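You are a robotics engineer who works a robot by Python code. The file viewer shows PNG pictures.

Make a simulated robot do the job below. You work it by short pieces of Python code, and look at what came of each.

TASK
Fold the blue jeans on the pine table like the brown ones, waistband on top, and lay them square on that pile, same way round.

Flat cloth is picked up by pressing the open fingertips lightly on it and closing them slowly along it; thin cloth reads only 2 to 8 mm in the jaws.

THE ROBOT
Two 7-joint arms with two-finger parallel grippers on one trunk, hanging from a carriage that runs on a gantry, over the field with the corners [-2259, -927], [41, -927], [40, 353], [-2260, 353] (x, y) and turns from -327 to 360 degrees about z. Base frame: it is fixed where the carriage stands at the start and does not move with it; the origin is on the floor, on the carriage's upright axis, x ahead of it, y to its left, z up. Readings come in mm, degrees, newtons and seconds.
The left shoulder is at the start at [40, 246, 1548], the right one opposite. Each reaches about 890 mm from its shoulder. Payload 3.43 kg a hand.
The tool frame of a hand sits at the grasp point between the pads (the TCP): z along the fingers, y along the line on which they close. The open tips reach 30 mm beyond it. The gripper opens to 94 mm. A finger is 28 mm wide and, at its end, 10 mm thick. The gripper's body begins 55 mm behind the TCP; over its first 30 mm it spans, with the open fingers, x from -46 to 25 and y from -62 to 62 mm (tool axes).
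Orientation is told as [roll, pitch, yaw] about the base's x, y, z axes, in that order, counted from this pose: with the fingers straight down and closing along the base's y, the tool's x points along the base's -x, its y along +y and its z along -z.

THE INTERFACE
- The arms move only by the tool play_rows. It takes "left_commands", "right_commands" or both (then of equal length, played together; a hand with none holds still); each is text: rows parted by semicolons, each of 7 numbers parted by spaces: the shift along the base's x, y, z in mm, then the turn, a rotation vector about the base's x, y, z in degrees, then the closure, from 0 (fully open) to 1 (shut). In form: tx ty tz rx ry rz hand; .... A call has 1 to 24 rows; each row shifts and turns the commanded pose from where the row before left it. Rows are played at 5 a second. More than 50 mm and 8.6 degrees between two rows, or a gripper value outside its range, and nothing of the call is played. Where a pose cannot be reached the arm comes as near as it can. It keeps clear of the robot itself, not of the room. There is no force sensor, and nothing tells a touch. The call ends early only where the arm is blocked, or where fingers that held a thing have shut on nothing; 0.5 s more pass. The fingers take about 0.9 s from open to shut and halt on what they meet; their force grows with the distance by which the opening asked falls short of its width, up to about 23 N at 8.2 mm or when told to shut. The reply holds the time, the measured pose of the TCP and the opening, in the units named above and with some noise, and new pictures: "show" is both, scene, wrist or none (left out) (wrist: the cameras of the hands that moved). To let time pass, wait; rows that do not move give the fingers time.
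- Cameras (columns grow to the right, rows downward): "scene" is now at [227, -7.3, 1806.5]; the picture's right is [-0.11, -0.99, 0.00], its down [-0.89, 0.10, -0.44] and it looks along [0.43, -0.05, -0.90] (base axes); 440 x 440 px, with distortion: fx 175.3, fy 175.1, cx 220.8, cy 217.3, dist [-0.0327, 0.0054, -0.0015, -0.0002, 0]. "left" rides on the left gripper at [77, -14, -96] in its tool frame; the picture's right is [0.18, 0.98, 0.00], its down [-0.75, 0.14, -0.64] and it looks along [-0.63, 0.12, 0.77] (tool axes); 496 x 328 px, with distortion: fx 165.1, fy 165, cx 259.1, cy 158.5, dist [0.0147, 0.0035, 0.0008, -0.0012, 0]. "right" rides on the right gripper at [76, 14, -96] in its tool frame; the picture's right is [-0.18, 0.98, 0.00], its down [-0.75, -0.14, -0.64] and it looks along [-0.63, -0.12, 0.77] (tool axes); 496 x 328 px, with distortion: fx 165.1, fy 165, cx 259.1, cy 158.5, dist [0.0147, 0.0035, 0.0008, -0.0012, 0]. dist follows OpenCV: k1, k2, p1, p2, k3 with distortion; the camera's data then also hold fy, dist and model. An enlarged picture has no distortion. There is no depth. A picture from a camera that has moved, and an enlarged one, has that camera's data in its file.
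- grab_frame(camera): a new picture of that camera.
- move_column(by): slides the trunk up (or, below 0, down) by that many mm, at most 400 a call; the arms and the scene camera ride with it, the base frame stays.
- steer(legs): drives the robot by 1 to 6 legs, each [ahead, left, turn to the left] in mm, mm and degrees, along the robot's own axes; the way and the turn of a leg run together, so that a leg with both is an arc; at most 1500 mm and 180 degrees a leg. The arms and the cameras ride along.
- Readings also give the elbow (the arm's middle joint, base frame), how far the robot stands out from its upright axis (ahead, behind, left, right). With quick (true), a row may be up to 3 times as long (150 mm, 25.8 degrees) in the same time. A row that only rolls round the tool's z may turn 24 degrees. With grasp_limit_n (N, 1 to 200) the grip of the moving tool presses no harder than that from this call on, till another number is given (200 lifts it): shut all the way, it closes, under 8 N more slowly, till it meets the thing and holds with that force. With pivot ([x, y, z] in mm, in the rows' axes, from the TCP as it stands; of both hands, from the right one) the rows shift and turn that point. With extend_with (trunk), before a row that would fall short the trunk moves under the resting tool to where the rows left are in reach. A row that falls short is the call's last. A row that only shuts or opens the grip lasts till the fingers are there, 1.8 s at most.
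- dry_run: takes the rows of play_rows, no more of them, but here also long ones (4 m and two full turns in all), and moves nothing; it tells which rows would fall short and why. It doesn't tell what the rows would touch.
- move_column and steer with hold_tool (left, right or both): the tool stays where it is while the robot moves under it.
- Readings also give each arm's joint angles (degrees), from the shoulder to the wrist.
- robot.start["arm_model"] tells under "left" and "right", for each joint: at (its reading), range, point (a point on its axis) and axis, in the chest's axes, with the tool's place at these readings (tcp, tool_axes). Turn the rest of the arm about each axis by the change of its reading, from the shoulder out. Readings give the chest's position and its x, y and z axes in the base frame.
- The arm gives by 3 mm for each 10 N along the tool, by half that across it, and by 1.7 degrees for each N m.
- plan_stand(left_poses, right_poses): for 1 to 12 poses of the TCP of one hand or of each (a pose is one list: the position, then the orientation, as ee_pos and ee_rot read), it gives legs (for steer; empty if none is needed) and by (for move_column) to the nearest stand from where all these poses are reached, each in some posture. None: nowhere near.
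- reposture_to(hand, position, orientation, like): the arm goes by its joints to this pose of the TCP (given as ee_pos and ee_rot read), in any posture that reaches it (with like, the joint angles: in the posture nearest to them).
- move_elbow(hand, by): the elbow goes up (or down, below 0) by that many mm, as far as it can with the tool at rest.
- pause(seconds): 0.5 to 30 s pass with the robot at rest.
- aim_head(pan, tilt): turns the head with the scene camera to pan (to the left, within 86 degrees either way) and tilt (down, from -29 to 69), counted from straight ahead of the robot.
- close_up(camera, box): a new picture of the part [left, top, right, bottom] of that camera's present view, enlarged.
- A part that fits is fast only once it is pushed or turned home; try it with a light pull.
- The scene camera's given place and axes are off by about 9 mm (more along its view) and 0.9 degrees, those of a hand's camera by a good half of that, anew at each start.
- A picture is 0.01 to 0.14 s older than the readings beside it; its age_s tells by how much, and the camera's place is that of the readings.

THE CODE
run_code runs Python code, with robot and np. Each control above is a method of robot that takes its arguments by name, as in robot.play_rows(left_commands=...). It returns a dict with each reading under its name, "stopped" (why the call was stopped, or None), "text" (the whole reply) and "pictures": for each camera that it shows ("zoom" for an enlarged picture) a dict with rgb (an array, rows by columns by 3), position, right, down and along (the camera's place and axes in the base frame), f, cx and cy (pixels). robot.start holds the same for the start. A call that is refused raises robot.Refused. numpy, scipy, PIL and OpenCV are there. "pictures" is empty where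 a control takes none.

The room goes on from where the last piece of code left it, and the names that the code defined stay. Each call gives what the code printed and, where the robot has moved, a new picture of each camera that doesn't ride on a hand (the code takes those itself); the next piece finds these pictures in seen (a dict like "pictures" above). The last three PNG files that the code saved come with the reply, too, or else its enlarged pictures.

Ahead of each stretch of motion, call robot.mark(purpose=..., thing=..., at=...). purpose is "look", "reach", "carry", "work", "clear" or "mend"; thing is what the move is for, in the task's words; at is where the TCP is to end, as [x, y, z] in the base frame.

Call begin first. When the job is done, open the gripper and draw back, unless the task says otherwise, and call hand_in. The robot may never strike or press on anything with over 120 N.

Request:
begin()

```text
The code runs in /workdir/runs/start0.
clock: 0.0
left_ee_pos: [410.9, 349.2, 1045.1]
left_ee_rot: [0.0, 0.0, 0.0]
left_finger_gap: 94.0
left_joint angles: [-1.6, 1.2, 12.5, 100.4, 9.3, -99.2, -21.6]
left_elbow: [61.1, 260.0, 1209.0]
right_ee_pos: [458.4, -66.7, 1068.2]
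right_ee_rot: [0.0, 0.0, 0.0]
right_finger_gap: 94.0
right_joint angles: [9.9, -4.6, -22.1, 89.9, -2.4, -100.8, 24.9]
right_elbow: [126.0, -208.0, 1221.0]
trunk travel left (down, up): [-781.0, 0.0]
robot x, y, heading: [-4.1, 1.1, 0.1]
stands out: [510.0, 90.0, 410.0, 310.0]
chest position: [-0.0, -0.0, 1548.0]
chest axes: [[1.0, 0.0, 0.0], [0.0, 1.0, 0.0], [0.0, 0.0, 1.0]]
head pan, tilt: [-6.2, 64.1]
at 0 s; pictures: scene
```

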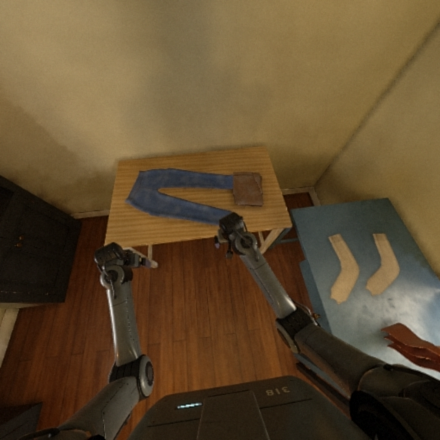

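```python
import pprint
print({k:(v if k not in('pictures','text') else None) for k,v in robot.start.items()})
p=robot.start['pictures']['scene']
print({k:v for k,v in p.items() if k!='rgb'})
z=robot.close_up(camera='scene',box=[105,120,295,270])
print({k:v for k,v in z['pictures']['zoom'].items() if k!='rgb'}, z['pictures']['zoom']['rgb'].shape)
z2=robot.close_up(camera='scene',box=[210,155,285,230])
z3=robot.close_up(camera='scene',box=[120,155,195,230])
```

```text
{'stopped': None, 'text': None, 'clock': 0.0, 'left_ee_pos': [410.9, 349.2, 1045.1], 'left_ee_rot': [0.0, 0.0, 0.0], 'left_finger_gap': 94.0, 'left_joint angles': [-1.6, 1.2, 12.5, 100.4, 9.3, -99.2, -21.6], 'left_elbow': [61.1, 260.0, 1209.0], 'right_ee_pos': [458.4, -66.7, 1068.2], 'right_ee_rot': [0.0, 0.0, 0.0], 'right_finger_gap': 94.0, 'right_joint angles': [9.9, -4.6, -22.1, 89.9, -2.4, -100.8, 24.9], 'right_elbow': [126.0, -208.0, 1221.0], 'trunk travel left (down, up)': [-781.0, 0.0], 'robot x, y, heading': [-4.1, 1.1, 0.1], 'stands out': [510.0, 90.0, 410.0, 310.0], 'chest position': [-0.0, -0.0, 1548.0], 'chest axes': [[1.0, 0.0, 0.0], [0.0, 1.0, 0.0], [0.0, 0.0, 1.0]], 'head pan, tilt': [-6.2, 64.1], 'pictures': None, 'arm_model': {'left': {'at': [-1.56, 1.17, 12.48, 100.38, 9.27, -99.21, -21.61], 'range': [[-66.0, 170.0], [-23.0, 147.0], [-147.0, 147.0], [2.0, 144.0], [-84.0, 84.0], [-115.0, 115.0], [-172.0, 172.0]], 'point': [[40.0, 173.2, 0.0], [40.0, 246.2, 0.0], [37.2, 248.2, -101.6], [61.3, 259.8, -339.3], [339.1, 320.8, -325.4], [410.9, 349.2, -312.8], [410.9, 349.2, -367.8]], 'axis': [[0.0, -1.0, 0.0], [0.9996, 0.0, -0.0272], [0.0272, -0.0204, 0.9994], [0.2156, -0.9762, -0.0257], [-0.1491, -0.0589, 0.9871], [0.3682, -0.9298, 0.0001], [-0.0003, 0.0, 1.0]], 'slides': [False, False, False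, False, False, False, False], 'tcp': [410.9, 349.2, -502.8], 'tool_axes': [[-1.0, 0.0001, -0.0003], [0.0001, 1.0, 0.0], [0.0003, 0.0, -1.0]]}, 'right': {'at': [9.9, -4.56, -22.07, 89.92, -2.39, -100.81, 24.86], 'range': [[-66.0, 170.0], [-23.0, 147.0], [-147.0, 147.0], [2.0, 144.0], [-84.0, 84.0], [-115.0, 115.0], [-172.0, 172.0]], 'point': [[40.0, -173.2, 0.0], [40.0, -246.2, 0.0], [57.4, -238.1, -99.8], [126.5, -207.5, -326.8], [388.8, -99.0, -304.4], [458.4, -66.7, -289.8], [458.4, -66.7, -344.8]], 'axis': [[0.0, -1.0, 0.0], [-0.9851, 0.0, -0.172], [0.1714, 0.0796, -0.982], [0.3828, -0.9238, -0.008], [0.1701, 0.079, -0.9822], [0.4204, -0.9073, -0.0002], [-0.0001, 0.0002, -1.0]], 'slides': [False, False, False, False, False, False, False], 'tcp': [458.4, -66.7, -479.8], 'tool_axes': [[-1.0, 0.0, 0.0001], [0.0, 1.0, 0.0002], [-0.0001, 0.0002, -1.0]]}}}
{'position': array([ 227. ,   -7.3, 1806.5]), 'right': array([-0.1077, -0.9942,  0.    ]), 'down': array([-0.8944,  0.0969, -0.4367]), 'along': array([ 0.4341, -0.047 , -0.8996]), 'f': 175.3, 'cx': 220.8, 'cy': 217.3, 'fy': 175.1, 'dist': array([-0.0327,  0.0054, -0.0015, -0.0002,  0.    ]), 'model': 'radial', 'age_s': 0.035}
{'position': array([ 227. ,   -7.3, 1806.5]), 'right': array([-0.1077, -0.9942,  0.    ]), 'down': array([-0.8944,  0.0969, -0.4367]), 'along': array([ 0.4341, -0.047 , -0.8996]), 'f': 398.9, 'cx': 268.8, 'cy': 271.6, 'age_s': 0.035} (440, 440, 3)
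at 0 s; pictures: 002_zoom.png, 003_zoom.png, 004_zoom.png
```

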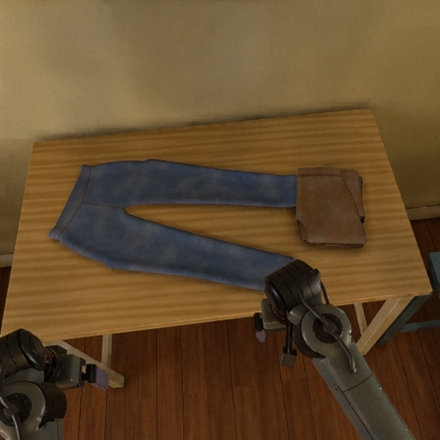

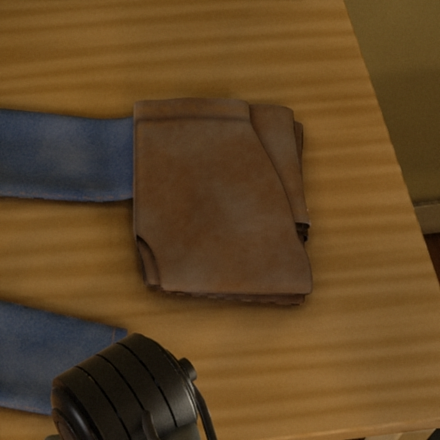

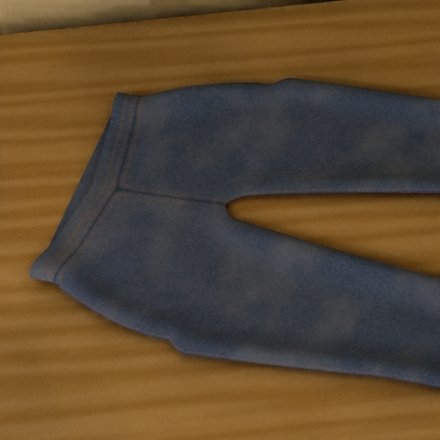

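```python
from PIL import Image
import cv2
def save(p,name,scale=1):
    im=Image.fromarray(np.asarray(p['rgb']).astype(np.uint8))
    if scale!=1: im=im.resize((int(im.width*scale),int(im.height*scale)),Image.LANCZOS)
    im.save(name)
L0=robot.grab_frame(camera='left')['pictures']['left']
R0=robot.grab_frame(camera='right')['pictures']['right']
save(L0,'l.png',2);save(R0,'r.png',2)
z=robot.close_up(camera='scene',box=[225,165,272,212])['pictures']['zoom']
save(z,'z.png',2)
for p in (L0,R0): print({k:v for k,v in p.items() if k!='rgb'})
```

```text
{'position': array([ 334.1,  334.4, 1140.7]), 'right': array([-1.828e-01,  9.831e-01,  3.000e-04]), 'down': array([0.7535, 0.1399, 0.6424]), 'along': array([ 0.6315,  0.1177, -0.7664]), 'f': 165.1, 'cx': 259.1, 'cy': 158.5, 'fy': 165.0, 'dist': array([ 0.0147,  0.0035,  0.0008, -0.0012,  0.    ]), 'model': 'radial', 'age_s': 0.03}
{'position': array([ 381.8,  -52.5, 1165.6]), 'right': array([1.852e-01, 9.827e-01, 7.000e-04]), 'down': array([ 0.7535, -0.1424,  0.6419]), 'along': array([ 0.6309, -0.1184, -0.7668]), 'f': 165.1, 'cx': 259.1, 'cy': 158.5, 'fy': 165.0, 'dist': array([ 0.0147,  0.0035,  0.0008, -0.0012,  0.    ]), 'model': 'radial', 'age_s': 0.043}
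at 0 s; pictures: l.png, r.png, z.png
```

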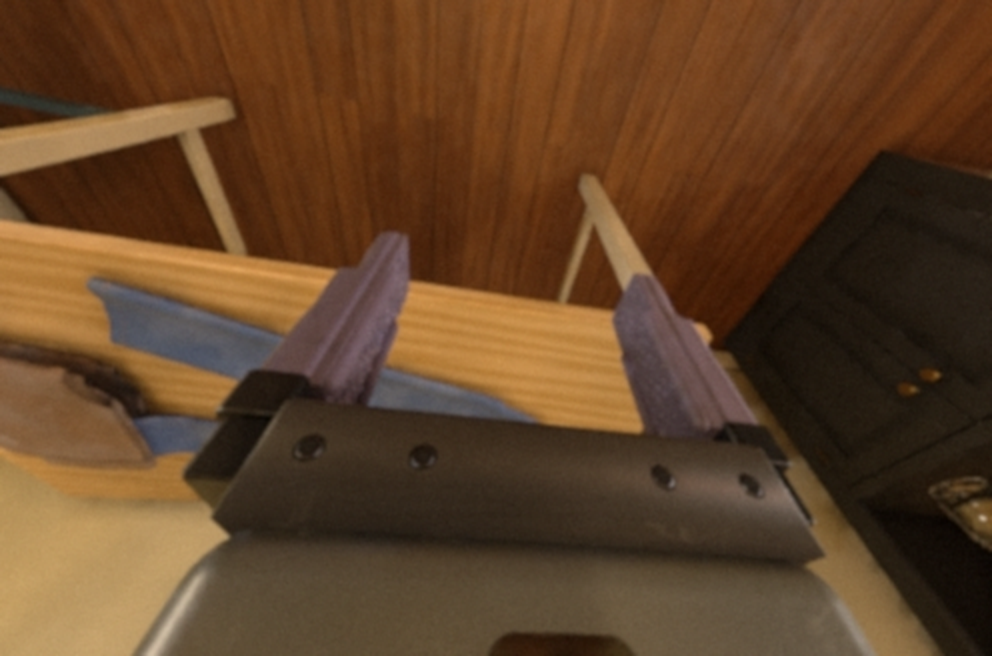

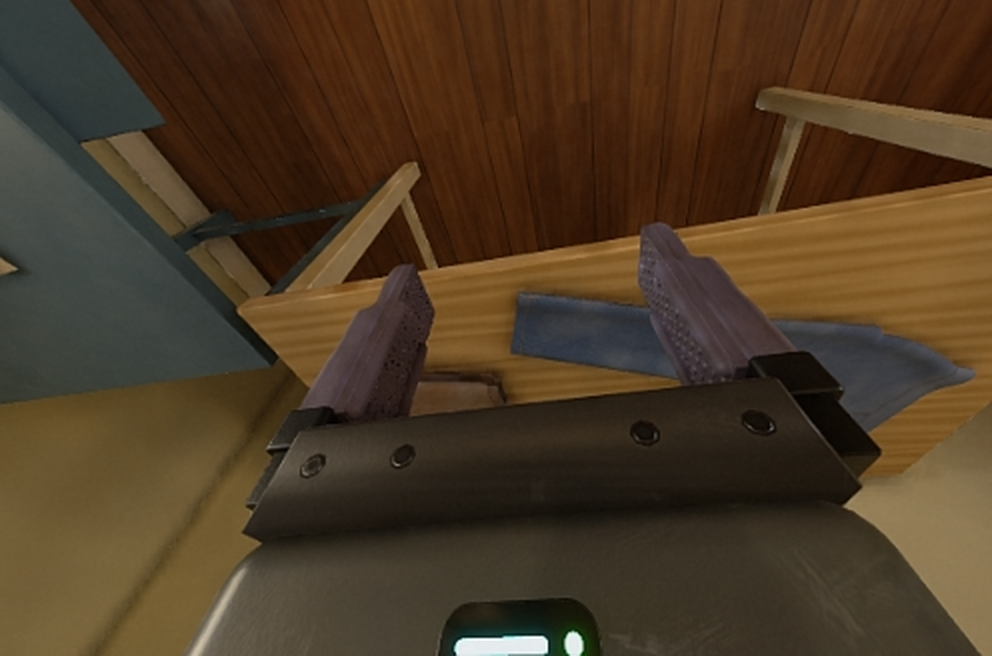

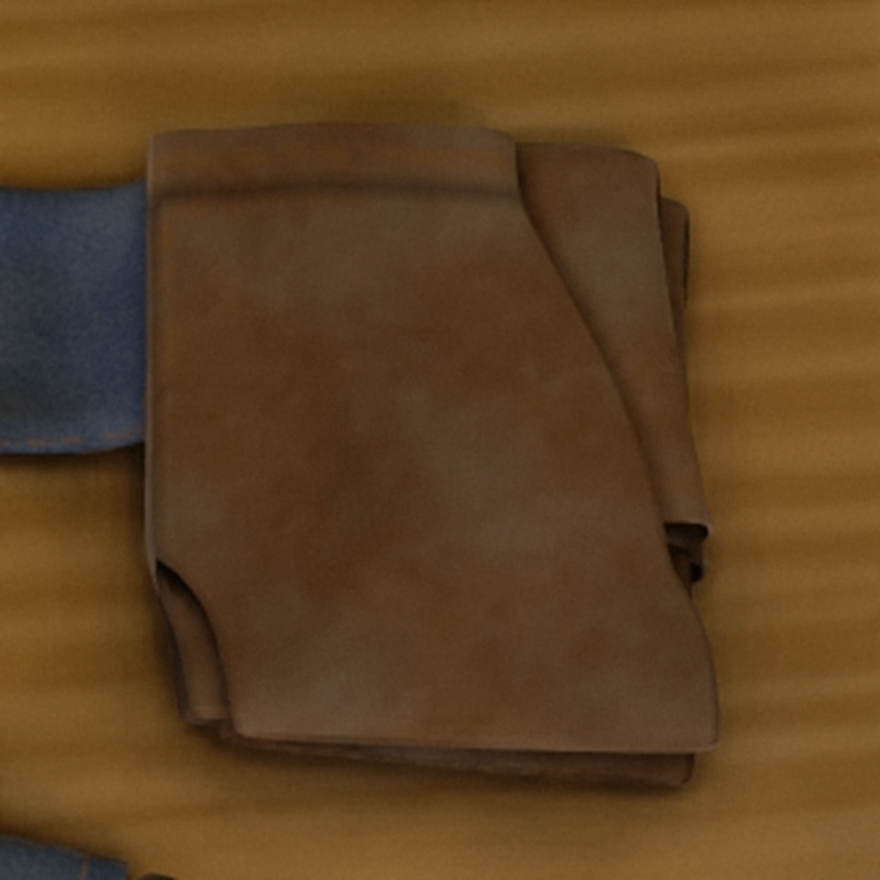

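```python
def ray(p,u,v):
    f=p['f'];fy=p.get('fy',f)
    if 'dist' in p and p['dist'] is not None:
        K=np.array([[f,0,p['cx']],[0,fy,p['cy']],[0,0,1.]])
        x,y=cv2.undistortPoints(np.array([[[u,v]]],float),K,np.array(p['dist'],float))[0,0]
    else: x,y=(u-p['cx'])/f,(v-p['cy'])/fy
    d=x*np.array(p['right'])+y*np.array(p['down'])+np.array(p['along'])
    return np.array(p['position'],float),d/np.linalg.norm(d)
def onz(p,u,v,z):
    o,d=ray(p,u,v);return o+d*(z-o[2])/d[2]
def tri(*obs):
    A=np.zeros((3,3));b=np.zeros(3);rs=[ray(*o) for o in obs]
    for o,d in rs:
        M=np.eye(3)-np.outer(d,d);A+=M;b+=M@o
    X=np.linalg.solve(A,b)
    return X.round(1),[round(float(np.linalg.norm(np.cross(X-o,d))),1) for o,d in rs]
def proj(p,X):
    X=np.asarray(X,float);D=X-np.array(p['position'])
    x=D@np.array(p['right']);y=D@np.array(p['down']);z=D@np.array(p['along'])
    x=x/z;y=y/z
    if 'dist' in p and p['dist'] is not None:
        k1,k2,p1,p2,k3=p['dist'];r2=x*x+y*y;s=1+k1*r2+k2*r2*r2+k3*r2**3
        x,y=x*s+2*p1*x*y+p2*(r2+2*x*x),y*s+p1*(r2+2*y*y)+2*p2*x*y
    return np.stack([p['f']*x+p['cx'],p.get('fy',p['f'])*y+p['cy']],-1)
S0=robot.close_up(camera='scene',box=[100,115,300,315])['pictures']['zoom']
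RZ=robot.close_up(camera='right',box=[100,100,340,260])['pictures']['zoom']
LZ=robot.close_up(camera='left',box=[0,100,180,260])['pictures']['zoom']
save(S0,'s.png',2);save(RZ,'r.png',2);save(LZ,'l.png',2)
print(RZ['rgb'].shape,LZ['rgb'].shape)
```

```text
(324, 496, 3) (324, 496, 3)
at 0 s; pictures: s.png, r.png, l.png
```

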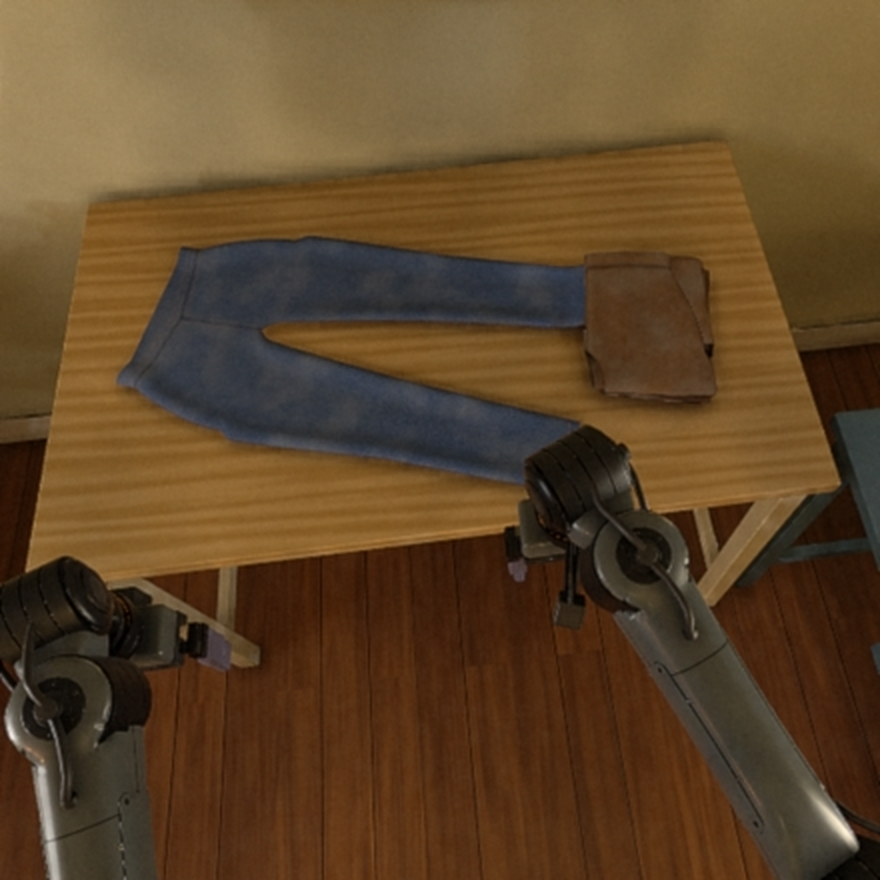

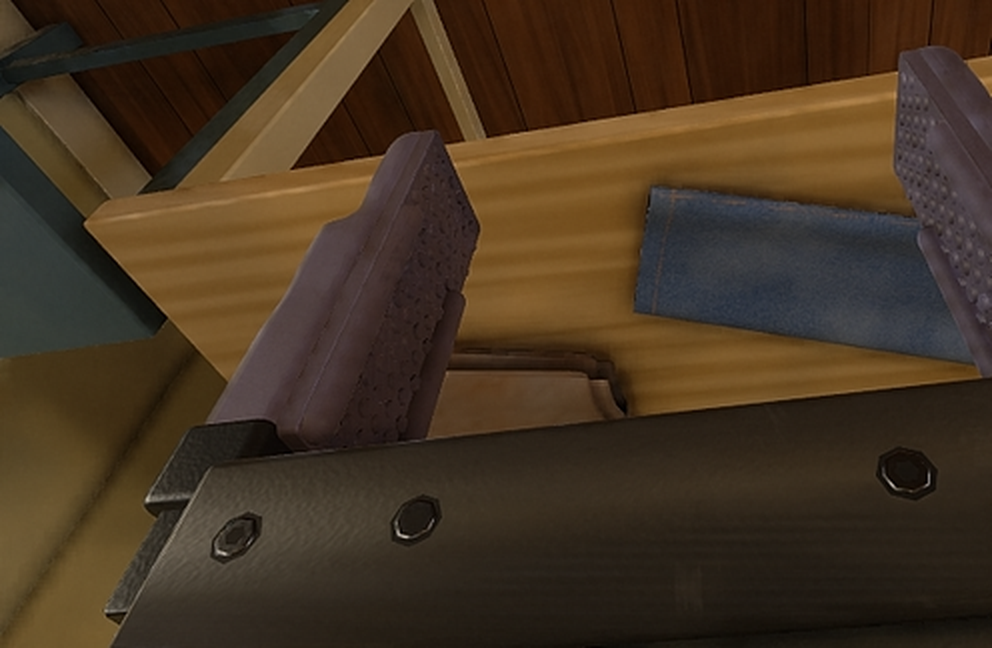

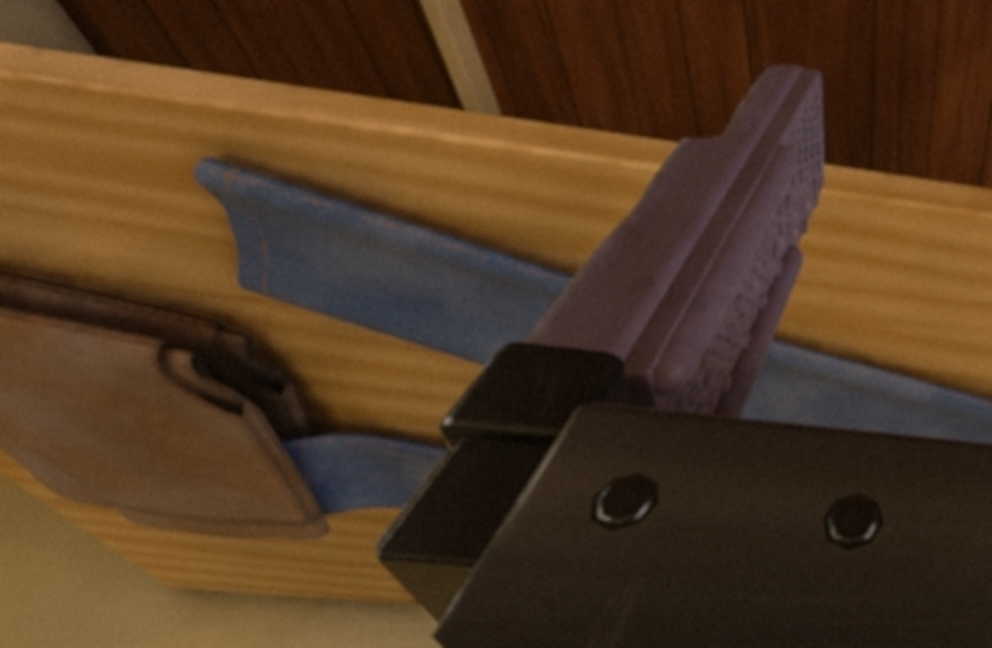

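```python
print('corner',tri((S0,838/2,485/2),(RZ,85/2,224/2)))
print('hem far',tri((S0,584/2,423/2),(RZ,635/2,312/2),(LZ,241/2,287/2)))
print('hem far RL',tri((RZ,635/2,312/2),(LZ,241/2,287/2)))
print('hem near RL',tri((RZ,652/2,186/2),(LZ,200/2,162/2)))
print('far right corner',tri((S0,724/2,142/2),(LZ,172/2,588/2)))
print('pile waist corner',tri((S0,585/2,254/2),(LZ,325/2,532/2)))
print('waist near',tri((S0,117/2,382/2),(R0,975/2,373/2)))
LZ2=robot.close_up(camera='left',box=[15,165,115,245])['pictures']['zoom']
RZ2=robot.close_up(camera='right',box=[200,170,275,215])['pictures']['zoom']
save(LZ2,'l.png',2);save(RZ2,'r.png',2)
z=robot.close_up(camera='scene',box=[218,168,248,198])['pictures']['zoom']
save(z,'z.png',2)
```

```text
corner (array([ 603.8, -497.3,  795.7]), [3.9, 3.9])
hem far (array([ 739.1, -134.9,  816.4]), [4.7, 4.5, 1.4])
hem far RL (array([ 734.8, -129.4,  820.5]), [0.9, 0.9])
hem near RL (array([627.4, -96.2, 820. ]), [2.4, 2.4])
far right corner (array([1278.9, -473.9,  817.6]), [3.9, 3.9])
pile waist corner (array([1020.4, -180.2,  853.5]), [3.2, 3.2])
waist near (array([886.3, 551. , 826.3]), [8.1, 8.1])
at 0 s; pictures: l.png, r.png, z.png
```

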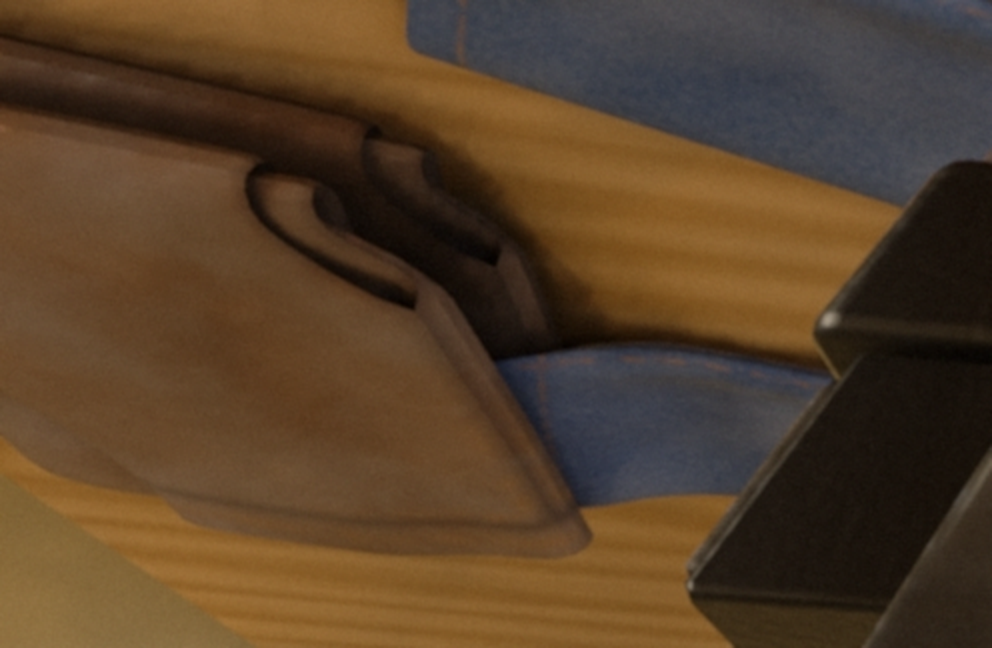

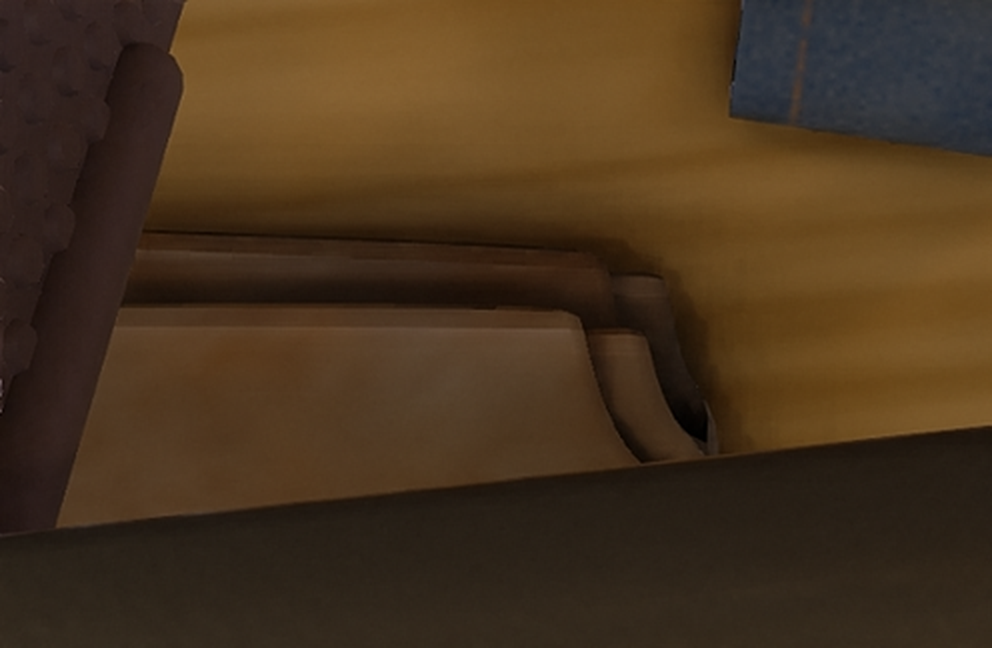

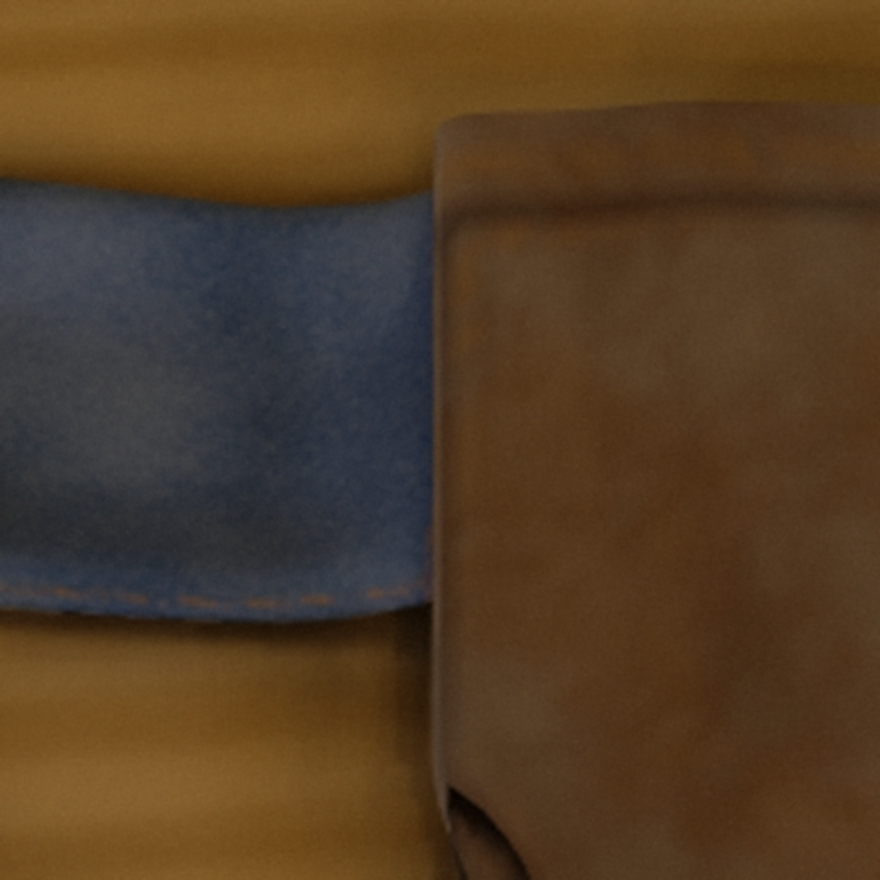

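```python
def topview(p,z,x0=560,x1=1340,y0=-560,y1=760,s=1.0,grid=100,name=None):
    W=int((y1-y0)*s);H=int((x1-x0)*s)
    ys=y1-np.arange(W)/s;xs=x1-np.arange(H)/s
    Y,X=np.meshgrid(ys,xs)
    uv=proj(p,np.stack([X,Y,np.full_like(X,z)],-1)).astype(np.float32)
    im=cv2.remap(np.asarray(p['rgb']).astype(np.uint8),uv[...,0],uv[...,1],cv2.INTER_CUBIC)
    im=np.clip(255*(im/255.)**0.75,0,255).astype(np.uint8)
    if grid:
        ov=im.copy()
        for x in range(int(np.ceil(x0/grid))*grid,int(x1),grid):
            r=int((x1-x)*s);cv2.line(ov,(0,r),(W,r),(255,255,255),1)
        for y in range(int(np.ceil(y0/grid))*grid,int(y1),grid):
            c=int((y1-y)*s);cv2.line(ov,(c,0),(c,H),(255,255,255),1)
        im=cv2.addWeighted(ov,0.3,im,0.7,0)
        for x in range(int(np.ceil(x0/grid))*grid,int(x1),grid):
            r=int((x1-x)*s);cv2.putText(im,str(x),(2,r-2),0,0.4,(255,255,0),1)
        for y in range(int(np.ceil(y0/grid))*grid,int(y1),grid):
            c=int((y1-y)*s);cv2.putText(im,str(y),(c+2,12),0,0.4,(255,255,0),1)
    if name: Image.fromarray(im).save(name)
    return im
SZ=robot.close_up(camera='scene',box=[105,110,285,290])['pictures']['zoom']
topview(SZ,818,name='t.png')
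ZP=robot.close_up(camera='scene',box=[215,160,275,220])['pictures']['zoom']
topview(ZP,858,x0=720,x1=1100,y0=-460,y1=-80,s=2.2,grid=50,name='tp.png');
```

```text
at 0 s; pictures: t.png, tp.png
```

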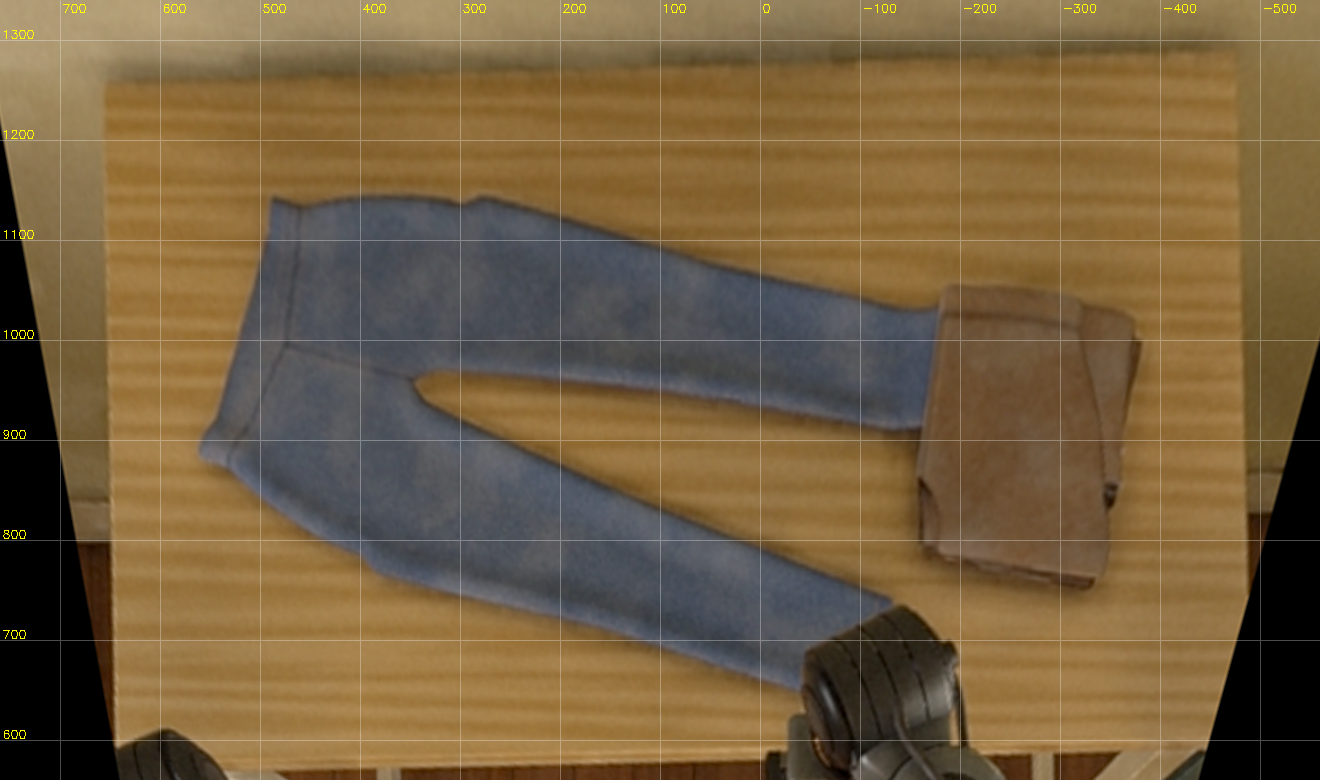

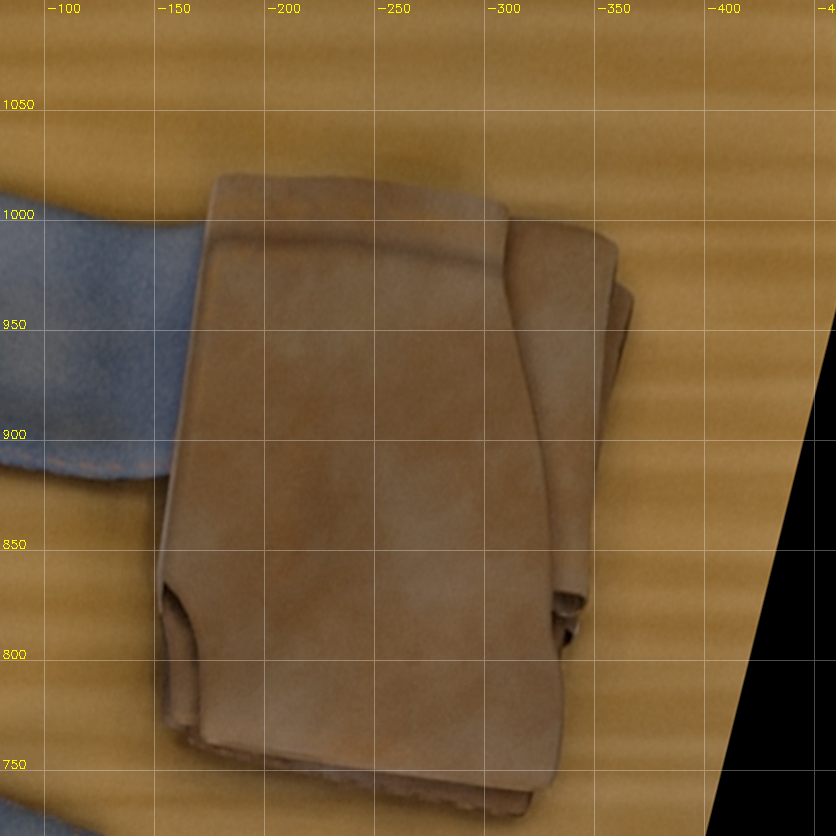

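```python
from scipy.spatial.transform import Rotation as Rot
from scipy.optimize import least_squares
AM=robot.start['arm_model']
R0T=np.diag([-1.,1,-1])
def rpy2R(rpy): return Rot.from_euler('xyz',rpy,degrees=True).as_matrix()@R0T
def R2rpy(R): return Rot.from_matrix(R@R0T.T).as_euler('xyz',degrees=True)
def fk(h,q,pts=False):
    m=AM[h];R=np.eye(3);t=np.zeros(3);P=[]
    for i in range(7):
        a=np.array(m['axis'][i]);a=a/np.linalg.norm(a);p=np.array(m['point'][i])
        P.append(R@p+t)
        Ri=Rot.from_rotvec(a*np.radians(q[i]-m['at'][i])).as_matrix()
        t=R@(p-Ri@p)+t;R=R@Ri
    out=(R@np.array(m['tcp'])+t,R@np.array(m['tool_axes']).T)
    return out+(np.array(P),) if pts else out
def Rz(a): return Rot.from_euler('z',a,degrees=True).as_matrix()
def ik(h,pos,R,stand,q0=None,n=12,seed=0):
    x,y,hd,z=stand;C=Rz(hd);p=C.T@(np.array(pos,float)-[x,y,z]);Rc=C.T@R
    lo,hi=np.array(AM[h]['range']).T;rng=np.random.default_rng(seed);out=[]
    for k in range(n):
        s=np.array(q0,float) if (k==0 and q0 is not None) else lo+(hi-lo)*rng.uniform(.15,.85,7)
        s=np.clip(s,lo+2.1,hi-2.1)
        def f(q):
            a,b=fk(h,q);return np.r_[a-p,300*Rot.from_matrix(b@Rc.T).as_rotvec(),0.003*(q-s)]
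        r=least_squares(f,s,bounds=(lo+2,hi-2),max_nfev=60)
        out.append((round(float(np.linalg.norm(r.fun[:6])),1),r.x.round(0)))
    return sorted(out,key=lambda o:o[0])
for h,s in (('left',1),('right',-1)):
    p,R,P=fk(h,[0,0,0,2,0,0,0],True);print(h,p.round(),P.round(),R.round(2))
print(max(np.linalg.norm(fk('left',[0,0,0,e,0,0,0],True)[2][5]-[40,246.2,0]) for e in range(2,30)),[round(np.linalg.norm(fk('left',[0,0,0,e,0,0,0],True)[2][5]-[40,246.2,0])) for e in range(2,40,4)])
S=robot.start['pictures']['scene']
for nm,uv,zz in (('blue tbl a',(291,210),750),('b',(387,198),750),('c',(329,325),750),('cab top',(0,176),900),('cab',(80,220),0),('cab2',(65,302),0),('foot',(155,266),0),('foot2',(256,258),0)): print(nm,onz(S,*uv,zz).round())
for tilt in (45,50,55):
    R=rpy2R([0,-tilt,0]);tip=np.array([1120,460,817.]);tcp=tip-R@np.array([14,0,30])
    print(tilt,tcp.round(),robot.plan_stand(left_poses=[list(tcp)+[0,-tilt,0]])['text'])
```

```text
left [  59.  246. -891.] [[  40.  173.    0.]
 [  40.  246.    0.]
 [  40.  246. -102.]
 [  71.  246. -339.]
 [  50.  246. -623.]
 [  53.  246. -701.]
 [  55.  246. -756.]] [[-1.   -0.    0.03]
 [-0.    1.   -0.  ]
 [-0.03 -0.   -1.  ]]
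right [  59. -246. -891.] [[  40. -173.    0.]
 [  40. -246.    0.]
 [  40. -246. -102.]
 [  71. -246. -339.]
 [  50. -246. -623.]
 [  53. -246. -701.]
 [  55. -246. -756.]] [[-1.    0.    0.03]
 [ 0.    1.    0.  ]
 [-0.03  0.   -1.  ]]
702.8548644268196 [701, 702, 703, 702, 701, 699, 696, 692, 688, 682]
blue tbl a [ 740. -548.  750.]
b [  760. -1282.   750.]
c [  48. -560.  750.]
cab top [1132. 1402.  900.]
cab [1238. 1524.    0.]
cab2 [ 364. 1467.    0.]
foot [623. 622.   0.]
foot2 [ 594. -413.    0.]
45 [1109.  460.  848.] legs: None
by: None
50 [1106.  460.  847.] legs: None
by: None
55 [1103.  460.  846.] legs: None
by: None
at 0 s; pictures: scene
```

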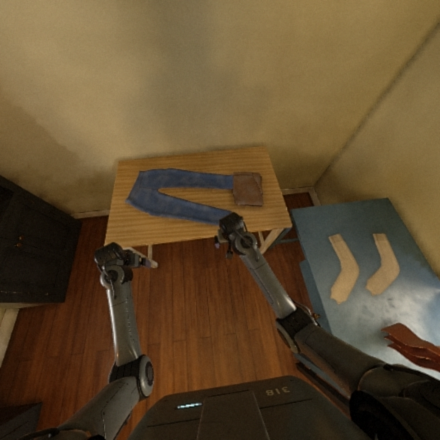

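```python
for x,tilt in ((750,0),(850,0),(950,0),(900,45),(950,45),(1000,45),(1050,45),(1080,50)):
    print(x,tilt,robot.plan_stand(left_poses=[[x,460,847,0,-tilt,0]])['text'].replace('\n',' '))
for tilt in (48,55):
  for hd in (-60,-75):
    R=rpy2R([0,-tilt,0]);tip=np.array([1120,460,817.]);tcp=tip-R@np.array([14,0,30])
    print(tilt,hd,ik('left',tcp,R,(40,353,hd,1040),n=5)[:3])
```

```text
750 0 legs: [[40.5, 150.0, 0.0], [0.0, 0.0, -30.0]] by: -500.0
850 0 legs: [[40.5, 300.0, 0.0], [0.0, 0.0, -60.0]] by: -500.0
950 0 legs: None by: None
900 45 legs: [[40.5, 225.0, 0.0], [0.0, 0.0, -30.0]] by: -500.0
950 45 legs: [[40.5, 225.0, 0.0], [0.0, 0.0, -60.0]] by: -500.0
1000 45 legs: [[40.5, 300.0, 0.0], [0.0, 0.0, -60.0]] by: -500.0
1050 45 legs: [[40.5, 300.0, 0.0], [0.0, 0.0, -60.0]] by: -500.0
1080 50 legs: [[40.5, 300.0, 0.0], [0.0, 0.0, -60.0]] by: -600.0
48 -60 [(0.0, array([ 76.,  64., -16.,   4., -24., -33.,  34.])), (0.0, array([  97.,   59.,  143.,   18.,   22.,   22., -148.])), (0.0, array([ 54.,  61.,  18.,  23., -16., -46.,  20.]))]
48 -75 [(0.0, array([ 80.,  90., -89.,  18., -39.,   4.,  98.])), (0.0, array([ 118.,   74.,  114.,   28.,   30.,   13., -145.])), (0.0, array([ 72.,  71.,  82.,  19.,  39., -27., -79.]))]
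55 -60 [(0.0, array([ 69.,  77., -66.,  32., -32., -14.,  94.])), (0.0, array([  87.,   46.,   98.,   32.,   32.,  -12., -103.])), (0.0, array([-64., 109.,  18.,  37., -19.,   4., 140.]))]
55 -75 [(0.0, array([-26.,  69.,  69.,  39., -32., -32.,  56.])), (0.0, array([ 110.,   66.,  109.,   41.,   29.,   -6., -138.])), (0.0, array([  81.,   62.,   97.,   39.,   34.,  -23., -102.]))]
at 0 s; pictures: scene
```

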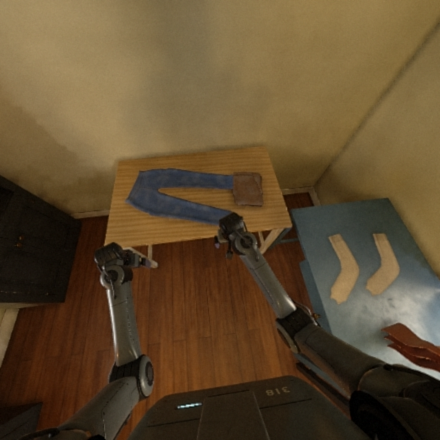

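```python
def state():
    r=robot.grab_frame(camera='scene');return r
def rowtxt(rows): return '; '.join(' '.join(f'{v:.3f}' for v in r) for r in rows)
def dr(h,p0,R0_,wps):
    rows=[];p=np.array(p0,float);R=R0_
    for q,Rq in wps:
        rows.append(list(np.array(q)-p)+list(Rot.from_matrix(Rq@R.T).as_rotvec(degrees=True))+[0]);p=np.array(q,float);R=Rq
    return robot.dry_run(**{h+'_commands':rowtxt(rows)})
st=robot.start
ch=np.array(st['chest position'])
def eq(tcp,R,stand):
    C=Rz(stand[2]);return C.T@(np.array(tcp,float)-[stand[0],stand[1],stand[3]])+ch,C.T@R
for tilt in (45,50,55):
    stand=(40,353,-70,1040)
    wps=[]
    R=rpy2R([0,-tilt,0])
    for x in (1000,1060,1080,1100,1110,1120,1130):
        wps.append(eq(np.array([x,460,817.])-R@np.array([14,0,30]),R,stand))
    r=dr('left',st['left_ee_pos'],rpy2R(st['left_ee_rot']),wps);print(tilt,r['text'])
```

```text
45 every row is in reach
50 every row is in reach
55 every row is in reach
at 0 s; pictures: scene
```

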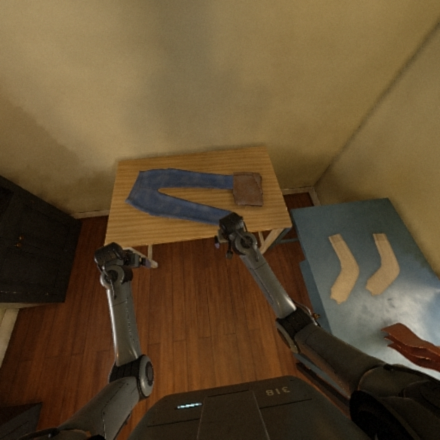

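```python
for tilt in (40,45,50):
    stand=(40,353,-70,1040)
    wps=[]
    R=rpy2R([0,-tilt,0])
    for x in (1000,1100,1110,1120,1130,1140,1150,1160,1170):
        wps.append(eq(np.array([x,460,817.])-R@np.array([14,0,30]),R,stand))
    r=dr('left',st['left_ee_pos'],rpy2R(st['left_ee_rot']),wps);print(tilt,r['text'])
print(r.keys())
```

```text
40 left hand would fall short: row 4, 5, 6, 7, 8, 9 (row 4: the arm is stretched; short by 6.0 mm and 0.0 degrees; no clear posture reaches the last pose from here; with extend_with the robot looks for a place from which the rows are in reach)
45 left hand would fall short: row 6, 7, 8, 9 (row 6: the arm is stretched; short by 12.0 mm and 0.0 degrees; no clear posture reaches the last pose from here; with extend_with the robot looks for a place from which the rows are in reach)
50 left hand would fall short: row 7, 8, 9 (row 7: the arm is stretched; short by 9.0 mm and 0.0 degrees; no clear posture reaches the last pose from here; with extend_with the robot looks for a place from which the rows are in reach)
dict_keys(['stopped', 'text', 'left hand would fall short', 'pictures'])
at 0 s; pictures: scene
```

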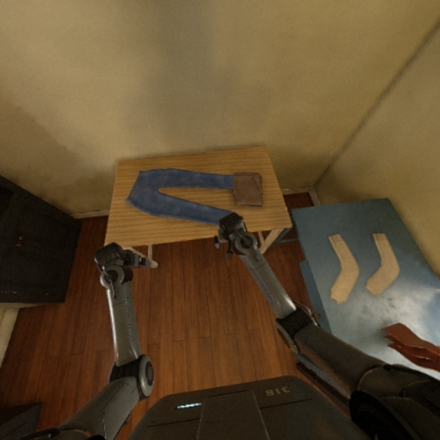

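```python
LAST={}
def keep(r):
    for k,v in r.items():
        if k not in('pictures','text'): LAST[k]=v
    return r
def brief(r=None):
    if r is not None: keep(r)
    s=LAST
    print('stopped:',s.get('stopped'),'| t',s.get('clock'))
    for h in('left','right'):
        print(h,s[h+'_ee_pos'],s[h+'_ee_rot'],'gap',s[h+'_finger_gap'],'q',s[h+'_joint angles'],'elb',s[h+'_elbow'])
    print('chest',s['chest position'],'hd',round(np.degrees(np.arctan2(s['chest axes'][0][1],s['chest axes'][0][0])),1),s['robot x, y, heading'],'head',s.get('head pan, tilt'))
keep(robot.start)
def stand():
    c=LAST['chest position'];a=LAST['chest axes'][0]
    return (c[0],c[1],np.degrees(np.arctan2(a[1],a[0])),c[2])
def arcleg(x,y,hd):
    s=stand();th=hd-s[2]
    d=Rz(-s[2]-th/2)@np.array([x-s[0],y-s[1],0])
    k=1 if abs(th)<1e-3 else np.radians(th/2)/np.sin(np.radians(th/2))
    return [float(d[0]*k),float(d[1]*k),float(th)]
robot.mark(purpose='reach',thing='blue jeans',at=[785,385,847])
r=robot.steer(legs=[arcleg(38,320,-38)]);brief(r);print(r['text'])
```

```text
stopped: None | t 2.3
left [574.6, 349.3, 1045.1] [0.0, 0.0, -37.3] gap 94.0 q [-1.5, 1.2, 12.5, 100.4, 9.3, -99.2, -21.6] elb [242.0, 490.0, 1209.0]
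right [360.3, -10.4, 1068.1] [0.0, 0.0, -37.3] gap 94.0 q [9.9, -4.6, -22.1, 89.9, -2.4, -100.8, 24.9] elb [11.0, 79.0, 1221.0]
chest [36.2, 320.6, 1548.0] hd -37.3 [36.6, 321.5, -37.4] head [-6.2, 64.1]
clock: 2.3
left_ee_pos: [574.6, 349.3, 1045.1]
left_ee_rot: [0.0, 0.0, -37.3]
left_finger_gap: 94.0
left_joint angles: [-1.5, 1.2, 12.5, 100.4, 9.3, -99.2, -21.6]
left_elbow: [242.0, 490.0, 1209.0]
right_ee_pos: [360.3, -10.4, 1068.1]
right_ee_rot: [0.0, 0.0, -37.3]
right_finger_gap: 94.0
right_joint angles: [9.9, -4.6, -22.1, 89.9, -2.4, -100.8, 24.9]
right_elbow: [11.0, 79.0, 1221.0]
trunk travel left (down, up): [-781.0, 0.0]
robot x, y, heading: [36.6, 321.5, -37.4]
stands out: [510.0, 90.0, 410.0, 310.0]
chest position: [36.2, 320.6, 1548.0]
chest axes: [[0.7954, -0.606, -0.0001], [0.606, 0.7954, 0.0], [0.0, 0.0, 1.0]]
head pan, tilt: [-6.2, 64.1]
at 2 s; pictures: scene
```

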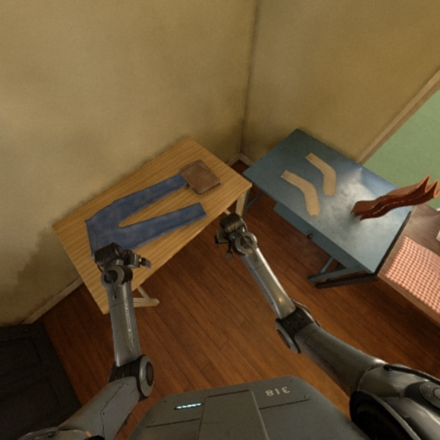

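```python
S1=robot.close_up(camera='scene',box=[45,120,260,335])['pictures']['zoom']
L1=robot.grab_frame(camera='left')['pictures']['left']
R1=robot.grab_frame(camera='right')['pictures']['right']
save(S1,'s.png',2);save(L1,'l.png',2);save(R1,'r.png',2)
```

```text
at 2 s; pictures: s.png, l.png, r.png
```

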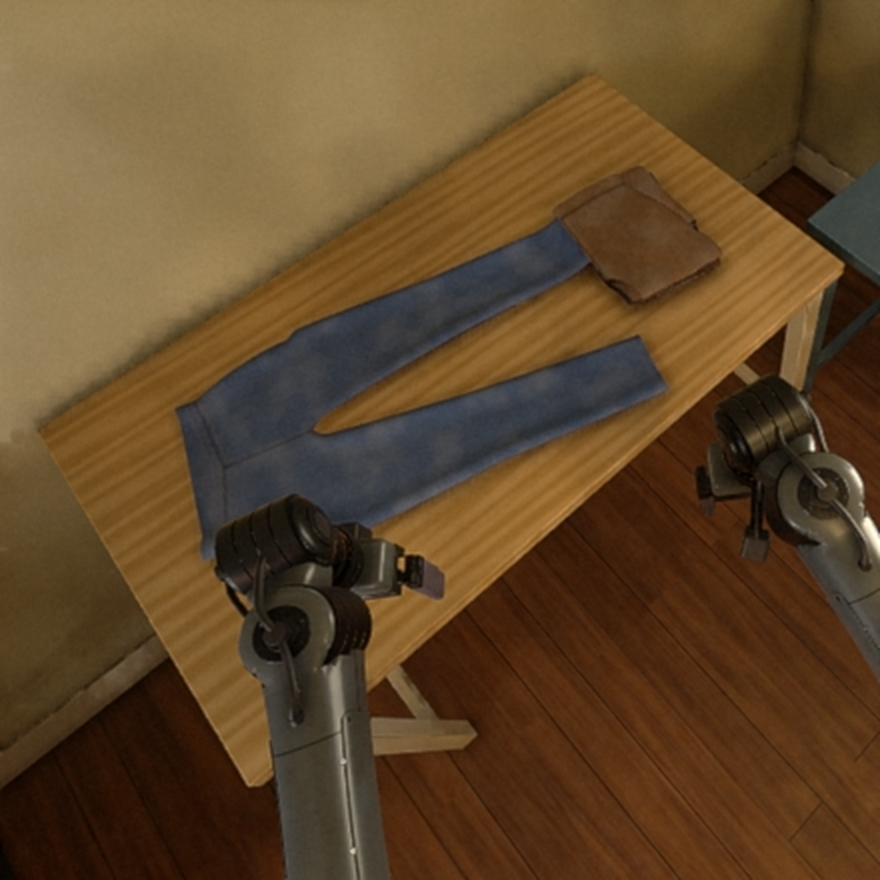

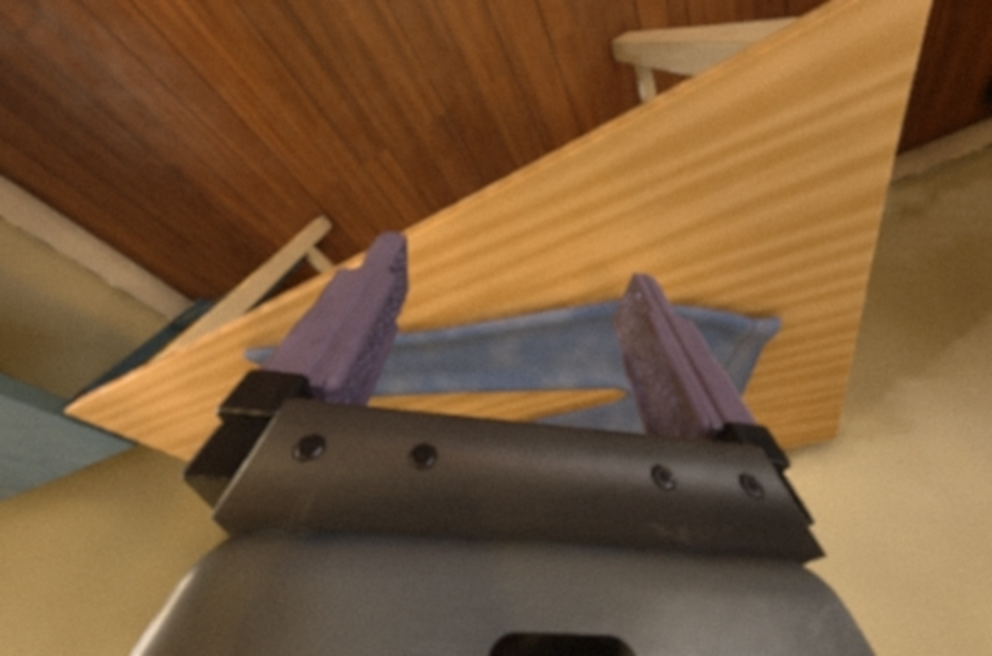

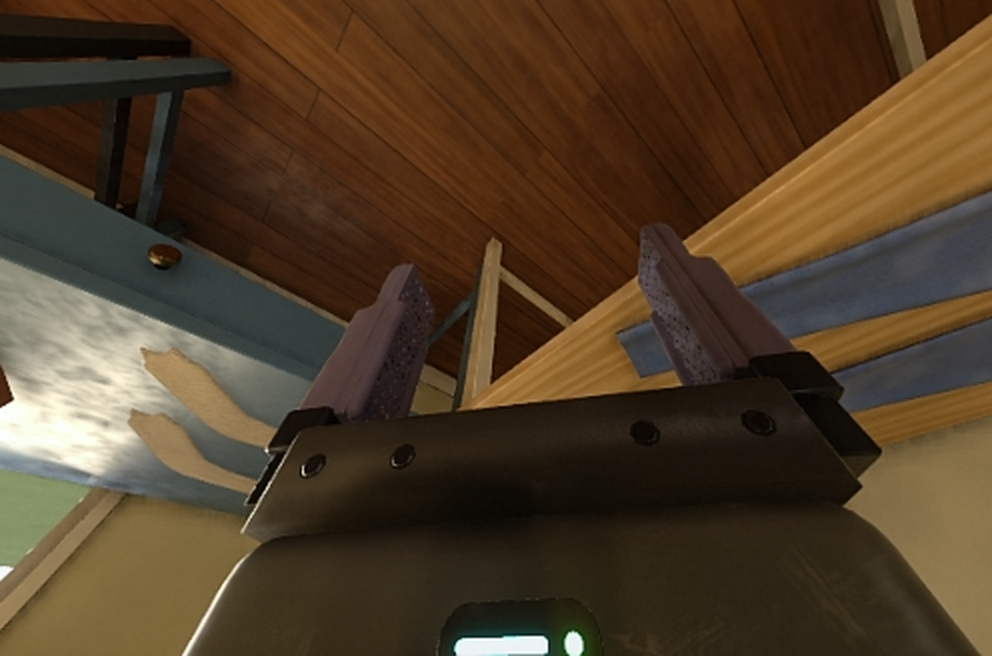

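```python
CORR={'scene':np.zeros(6),'left':np.zeros(6),'right':np.zeros(6)}
def cor(p,cam,c=None):
    c=CORR[cam] if c is None else c
    B=np.array([p['right'],p['down'],p['along']],float).T
    B2=B@Rot.from_rotvec(c[3:],degrees=True).as_matrix()
    q=dict(p);q['position']=np.array(p['position'],float)+B@c[:3];q['right'],q['down'],q['along']=B2.T
    return q
def h2(u,v,s=2): return ((u+.5)/s-.5,(v+.5)/s-.5)
OBS={
'NR':(0,[(S0,'scene',838,485),(RZ,'right',85,224),(S1,'scene',843,268),(L1,'left',66,409)]),
'FR':(0,[(S0,'scene',724,142),(LZ,'left',172,588),(S1,'scene',591,72)]),
'FL':(0,[(S0,'scene',90,203),(S1,'scene',39,429),(L1,'left',836,438)]),
'NL':(0,[(S1,'scene',248,787),(L0,'left',710,332)]),
'hemi':(4,[(RZ,'right',635,312),(LZ,'left',241,287),(S1,'scene',639,335),(R1,'right',641,376),(S0,'scene',584,423)]),
'hemo':(4,[(RZ,'right',652,186),(LZ,'left',198,166),(S1,'scene',667,387),(R1,'right',617,334),(L1,'left',247,353)]),
'crotch':(3,[(S0,'scene',263,332),(S1,'scene',312,428),(L1,'left',627,394)]),
'wnear':(4,[(S0,'scene',117,382),(R0,'right',975,373),(L1,'left',779,321),(S1,'scene',203,557)]),
'wfar':(4,[(S0,'scene',181,247),(S1,'scene',177,407)]),
'pileW':(None,[(S0,'scene',585,254),(LZ,'left',325,532),(S1,'scene',554,209)]),
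}
def BA(zprior=None,verbose=True):
    names=list(OBS);X0=[onz(OBS[n][1][0][0],*h2(*OBS[n][1][0][2:]),815) for n in names]
    def f(x):
        cs=dict(zip(('scene','left','right'),x[:18].reshape(3,6)));zt=x[18];X=x[19:].reshape(-1,3);res=[]
        for n,P in zip(names,X):
            dz,ob=OBS[n]
            if dz is not None: res.append((P[2]-zt-dz)/1.5)
            for p,cam,u,v in ob:
                res+=list((proj(cor(p,cam,cs[cam]),P)-h2(u,v))/(max(0.8,p['f']/400)))
        for cam in cs:
            k=1 if cam=='scene' else .55
            res+=list(cs[cam][:3]/(np.array([4,4,7])*k))+list(cs[cam][3:]/(.52*k))
        if zprior: res.append((zt-zprior)/.7)
        return np.array(res)
    r=least_squares(f,np.r_[np.zeros(18),815,np.ravel(X0)],loss='soft_l1')
    for cam,c in zip(('scene','left','right'),r.x[:18].reshape(3,6)): CORR[cam]=c
    cov=np.linalg.inv(r.jac.T@r.jac)
    if verbose:
        print({k:v.round(2) for k,v in CORR.items()});print('zt',r.x[18].round(1),'+-',np.sqrt(cov[18,18]).round(1),'rms',np.sqrt(np.mean(r.fun**2)).round(2))
        for n,P in zip(names,r.x[19:].reshape(-1,3)): print(n,P.round())
    return r.x[18]
ZT=BA()
topview(cor(SZ,'scene'),ZT+4,name='t.png');
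```

```text
{'scene': array([-0.55, -0.36,  5.06,  0.01, -0.02,  1.07]), 'left': array([ 0.57, -0.49, -0.62, -0.21,  0.04,  0.21]), 'right': array([-1.2 ,  1.89,  2.03, -0.17, -0.  , -0.17])}
zt 813.8 +- 4.3 rms 0.75
NR [ 595. -481.  812.]
FR [1279. -481.  814.]
FL [1276.  649.  814.]
NL [590. 649. 813.]
hemi [ 738. -133.  818.]
hemo [ 632. -100.  818.]
crotch [969. 342. 817.]
wnear [902. 557. 818.]
wfar [1154.  477.  818.]
pileW [1021. -185.  851.]
at 2 s; pictures: t.png
```

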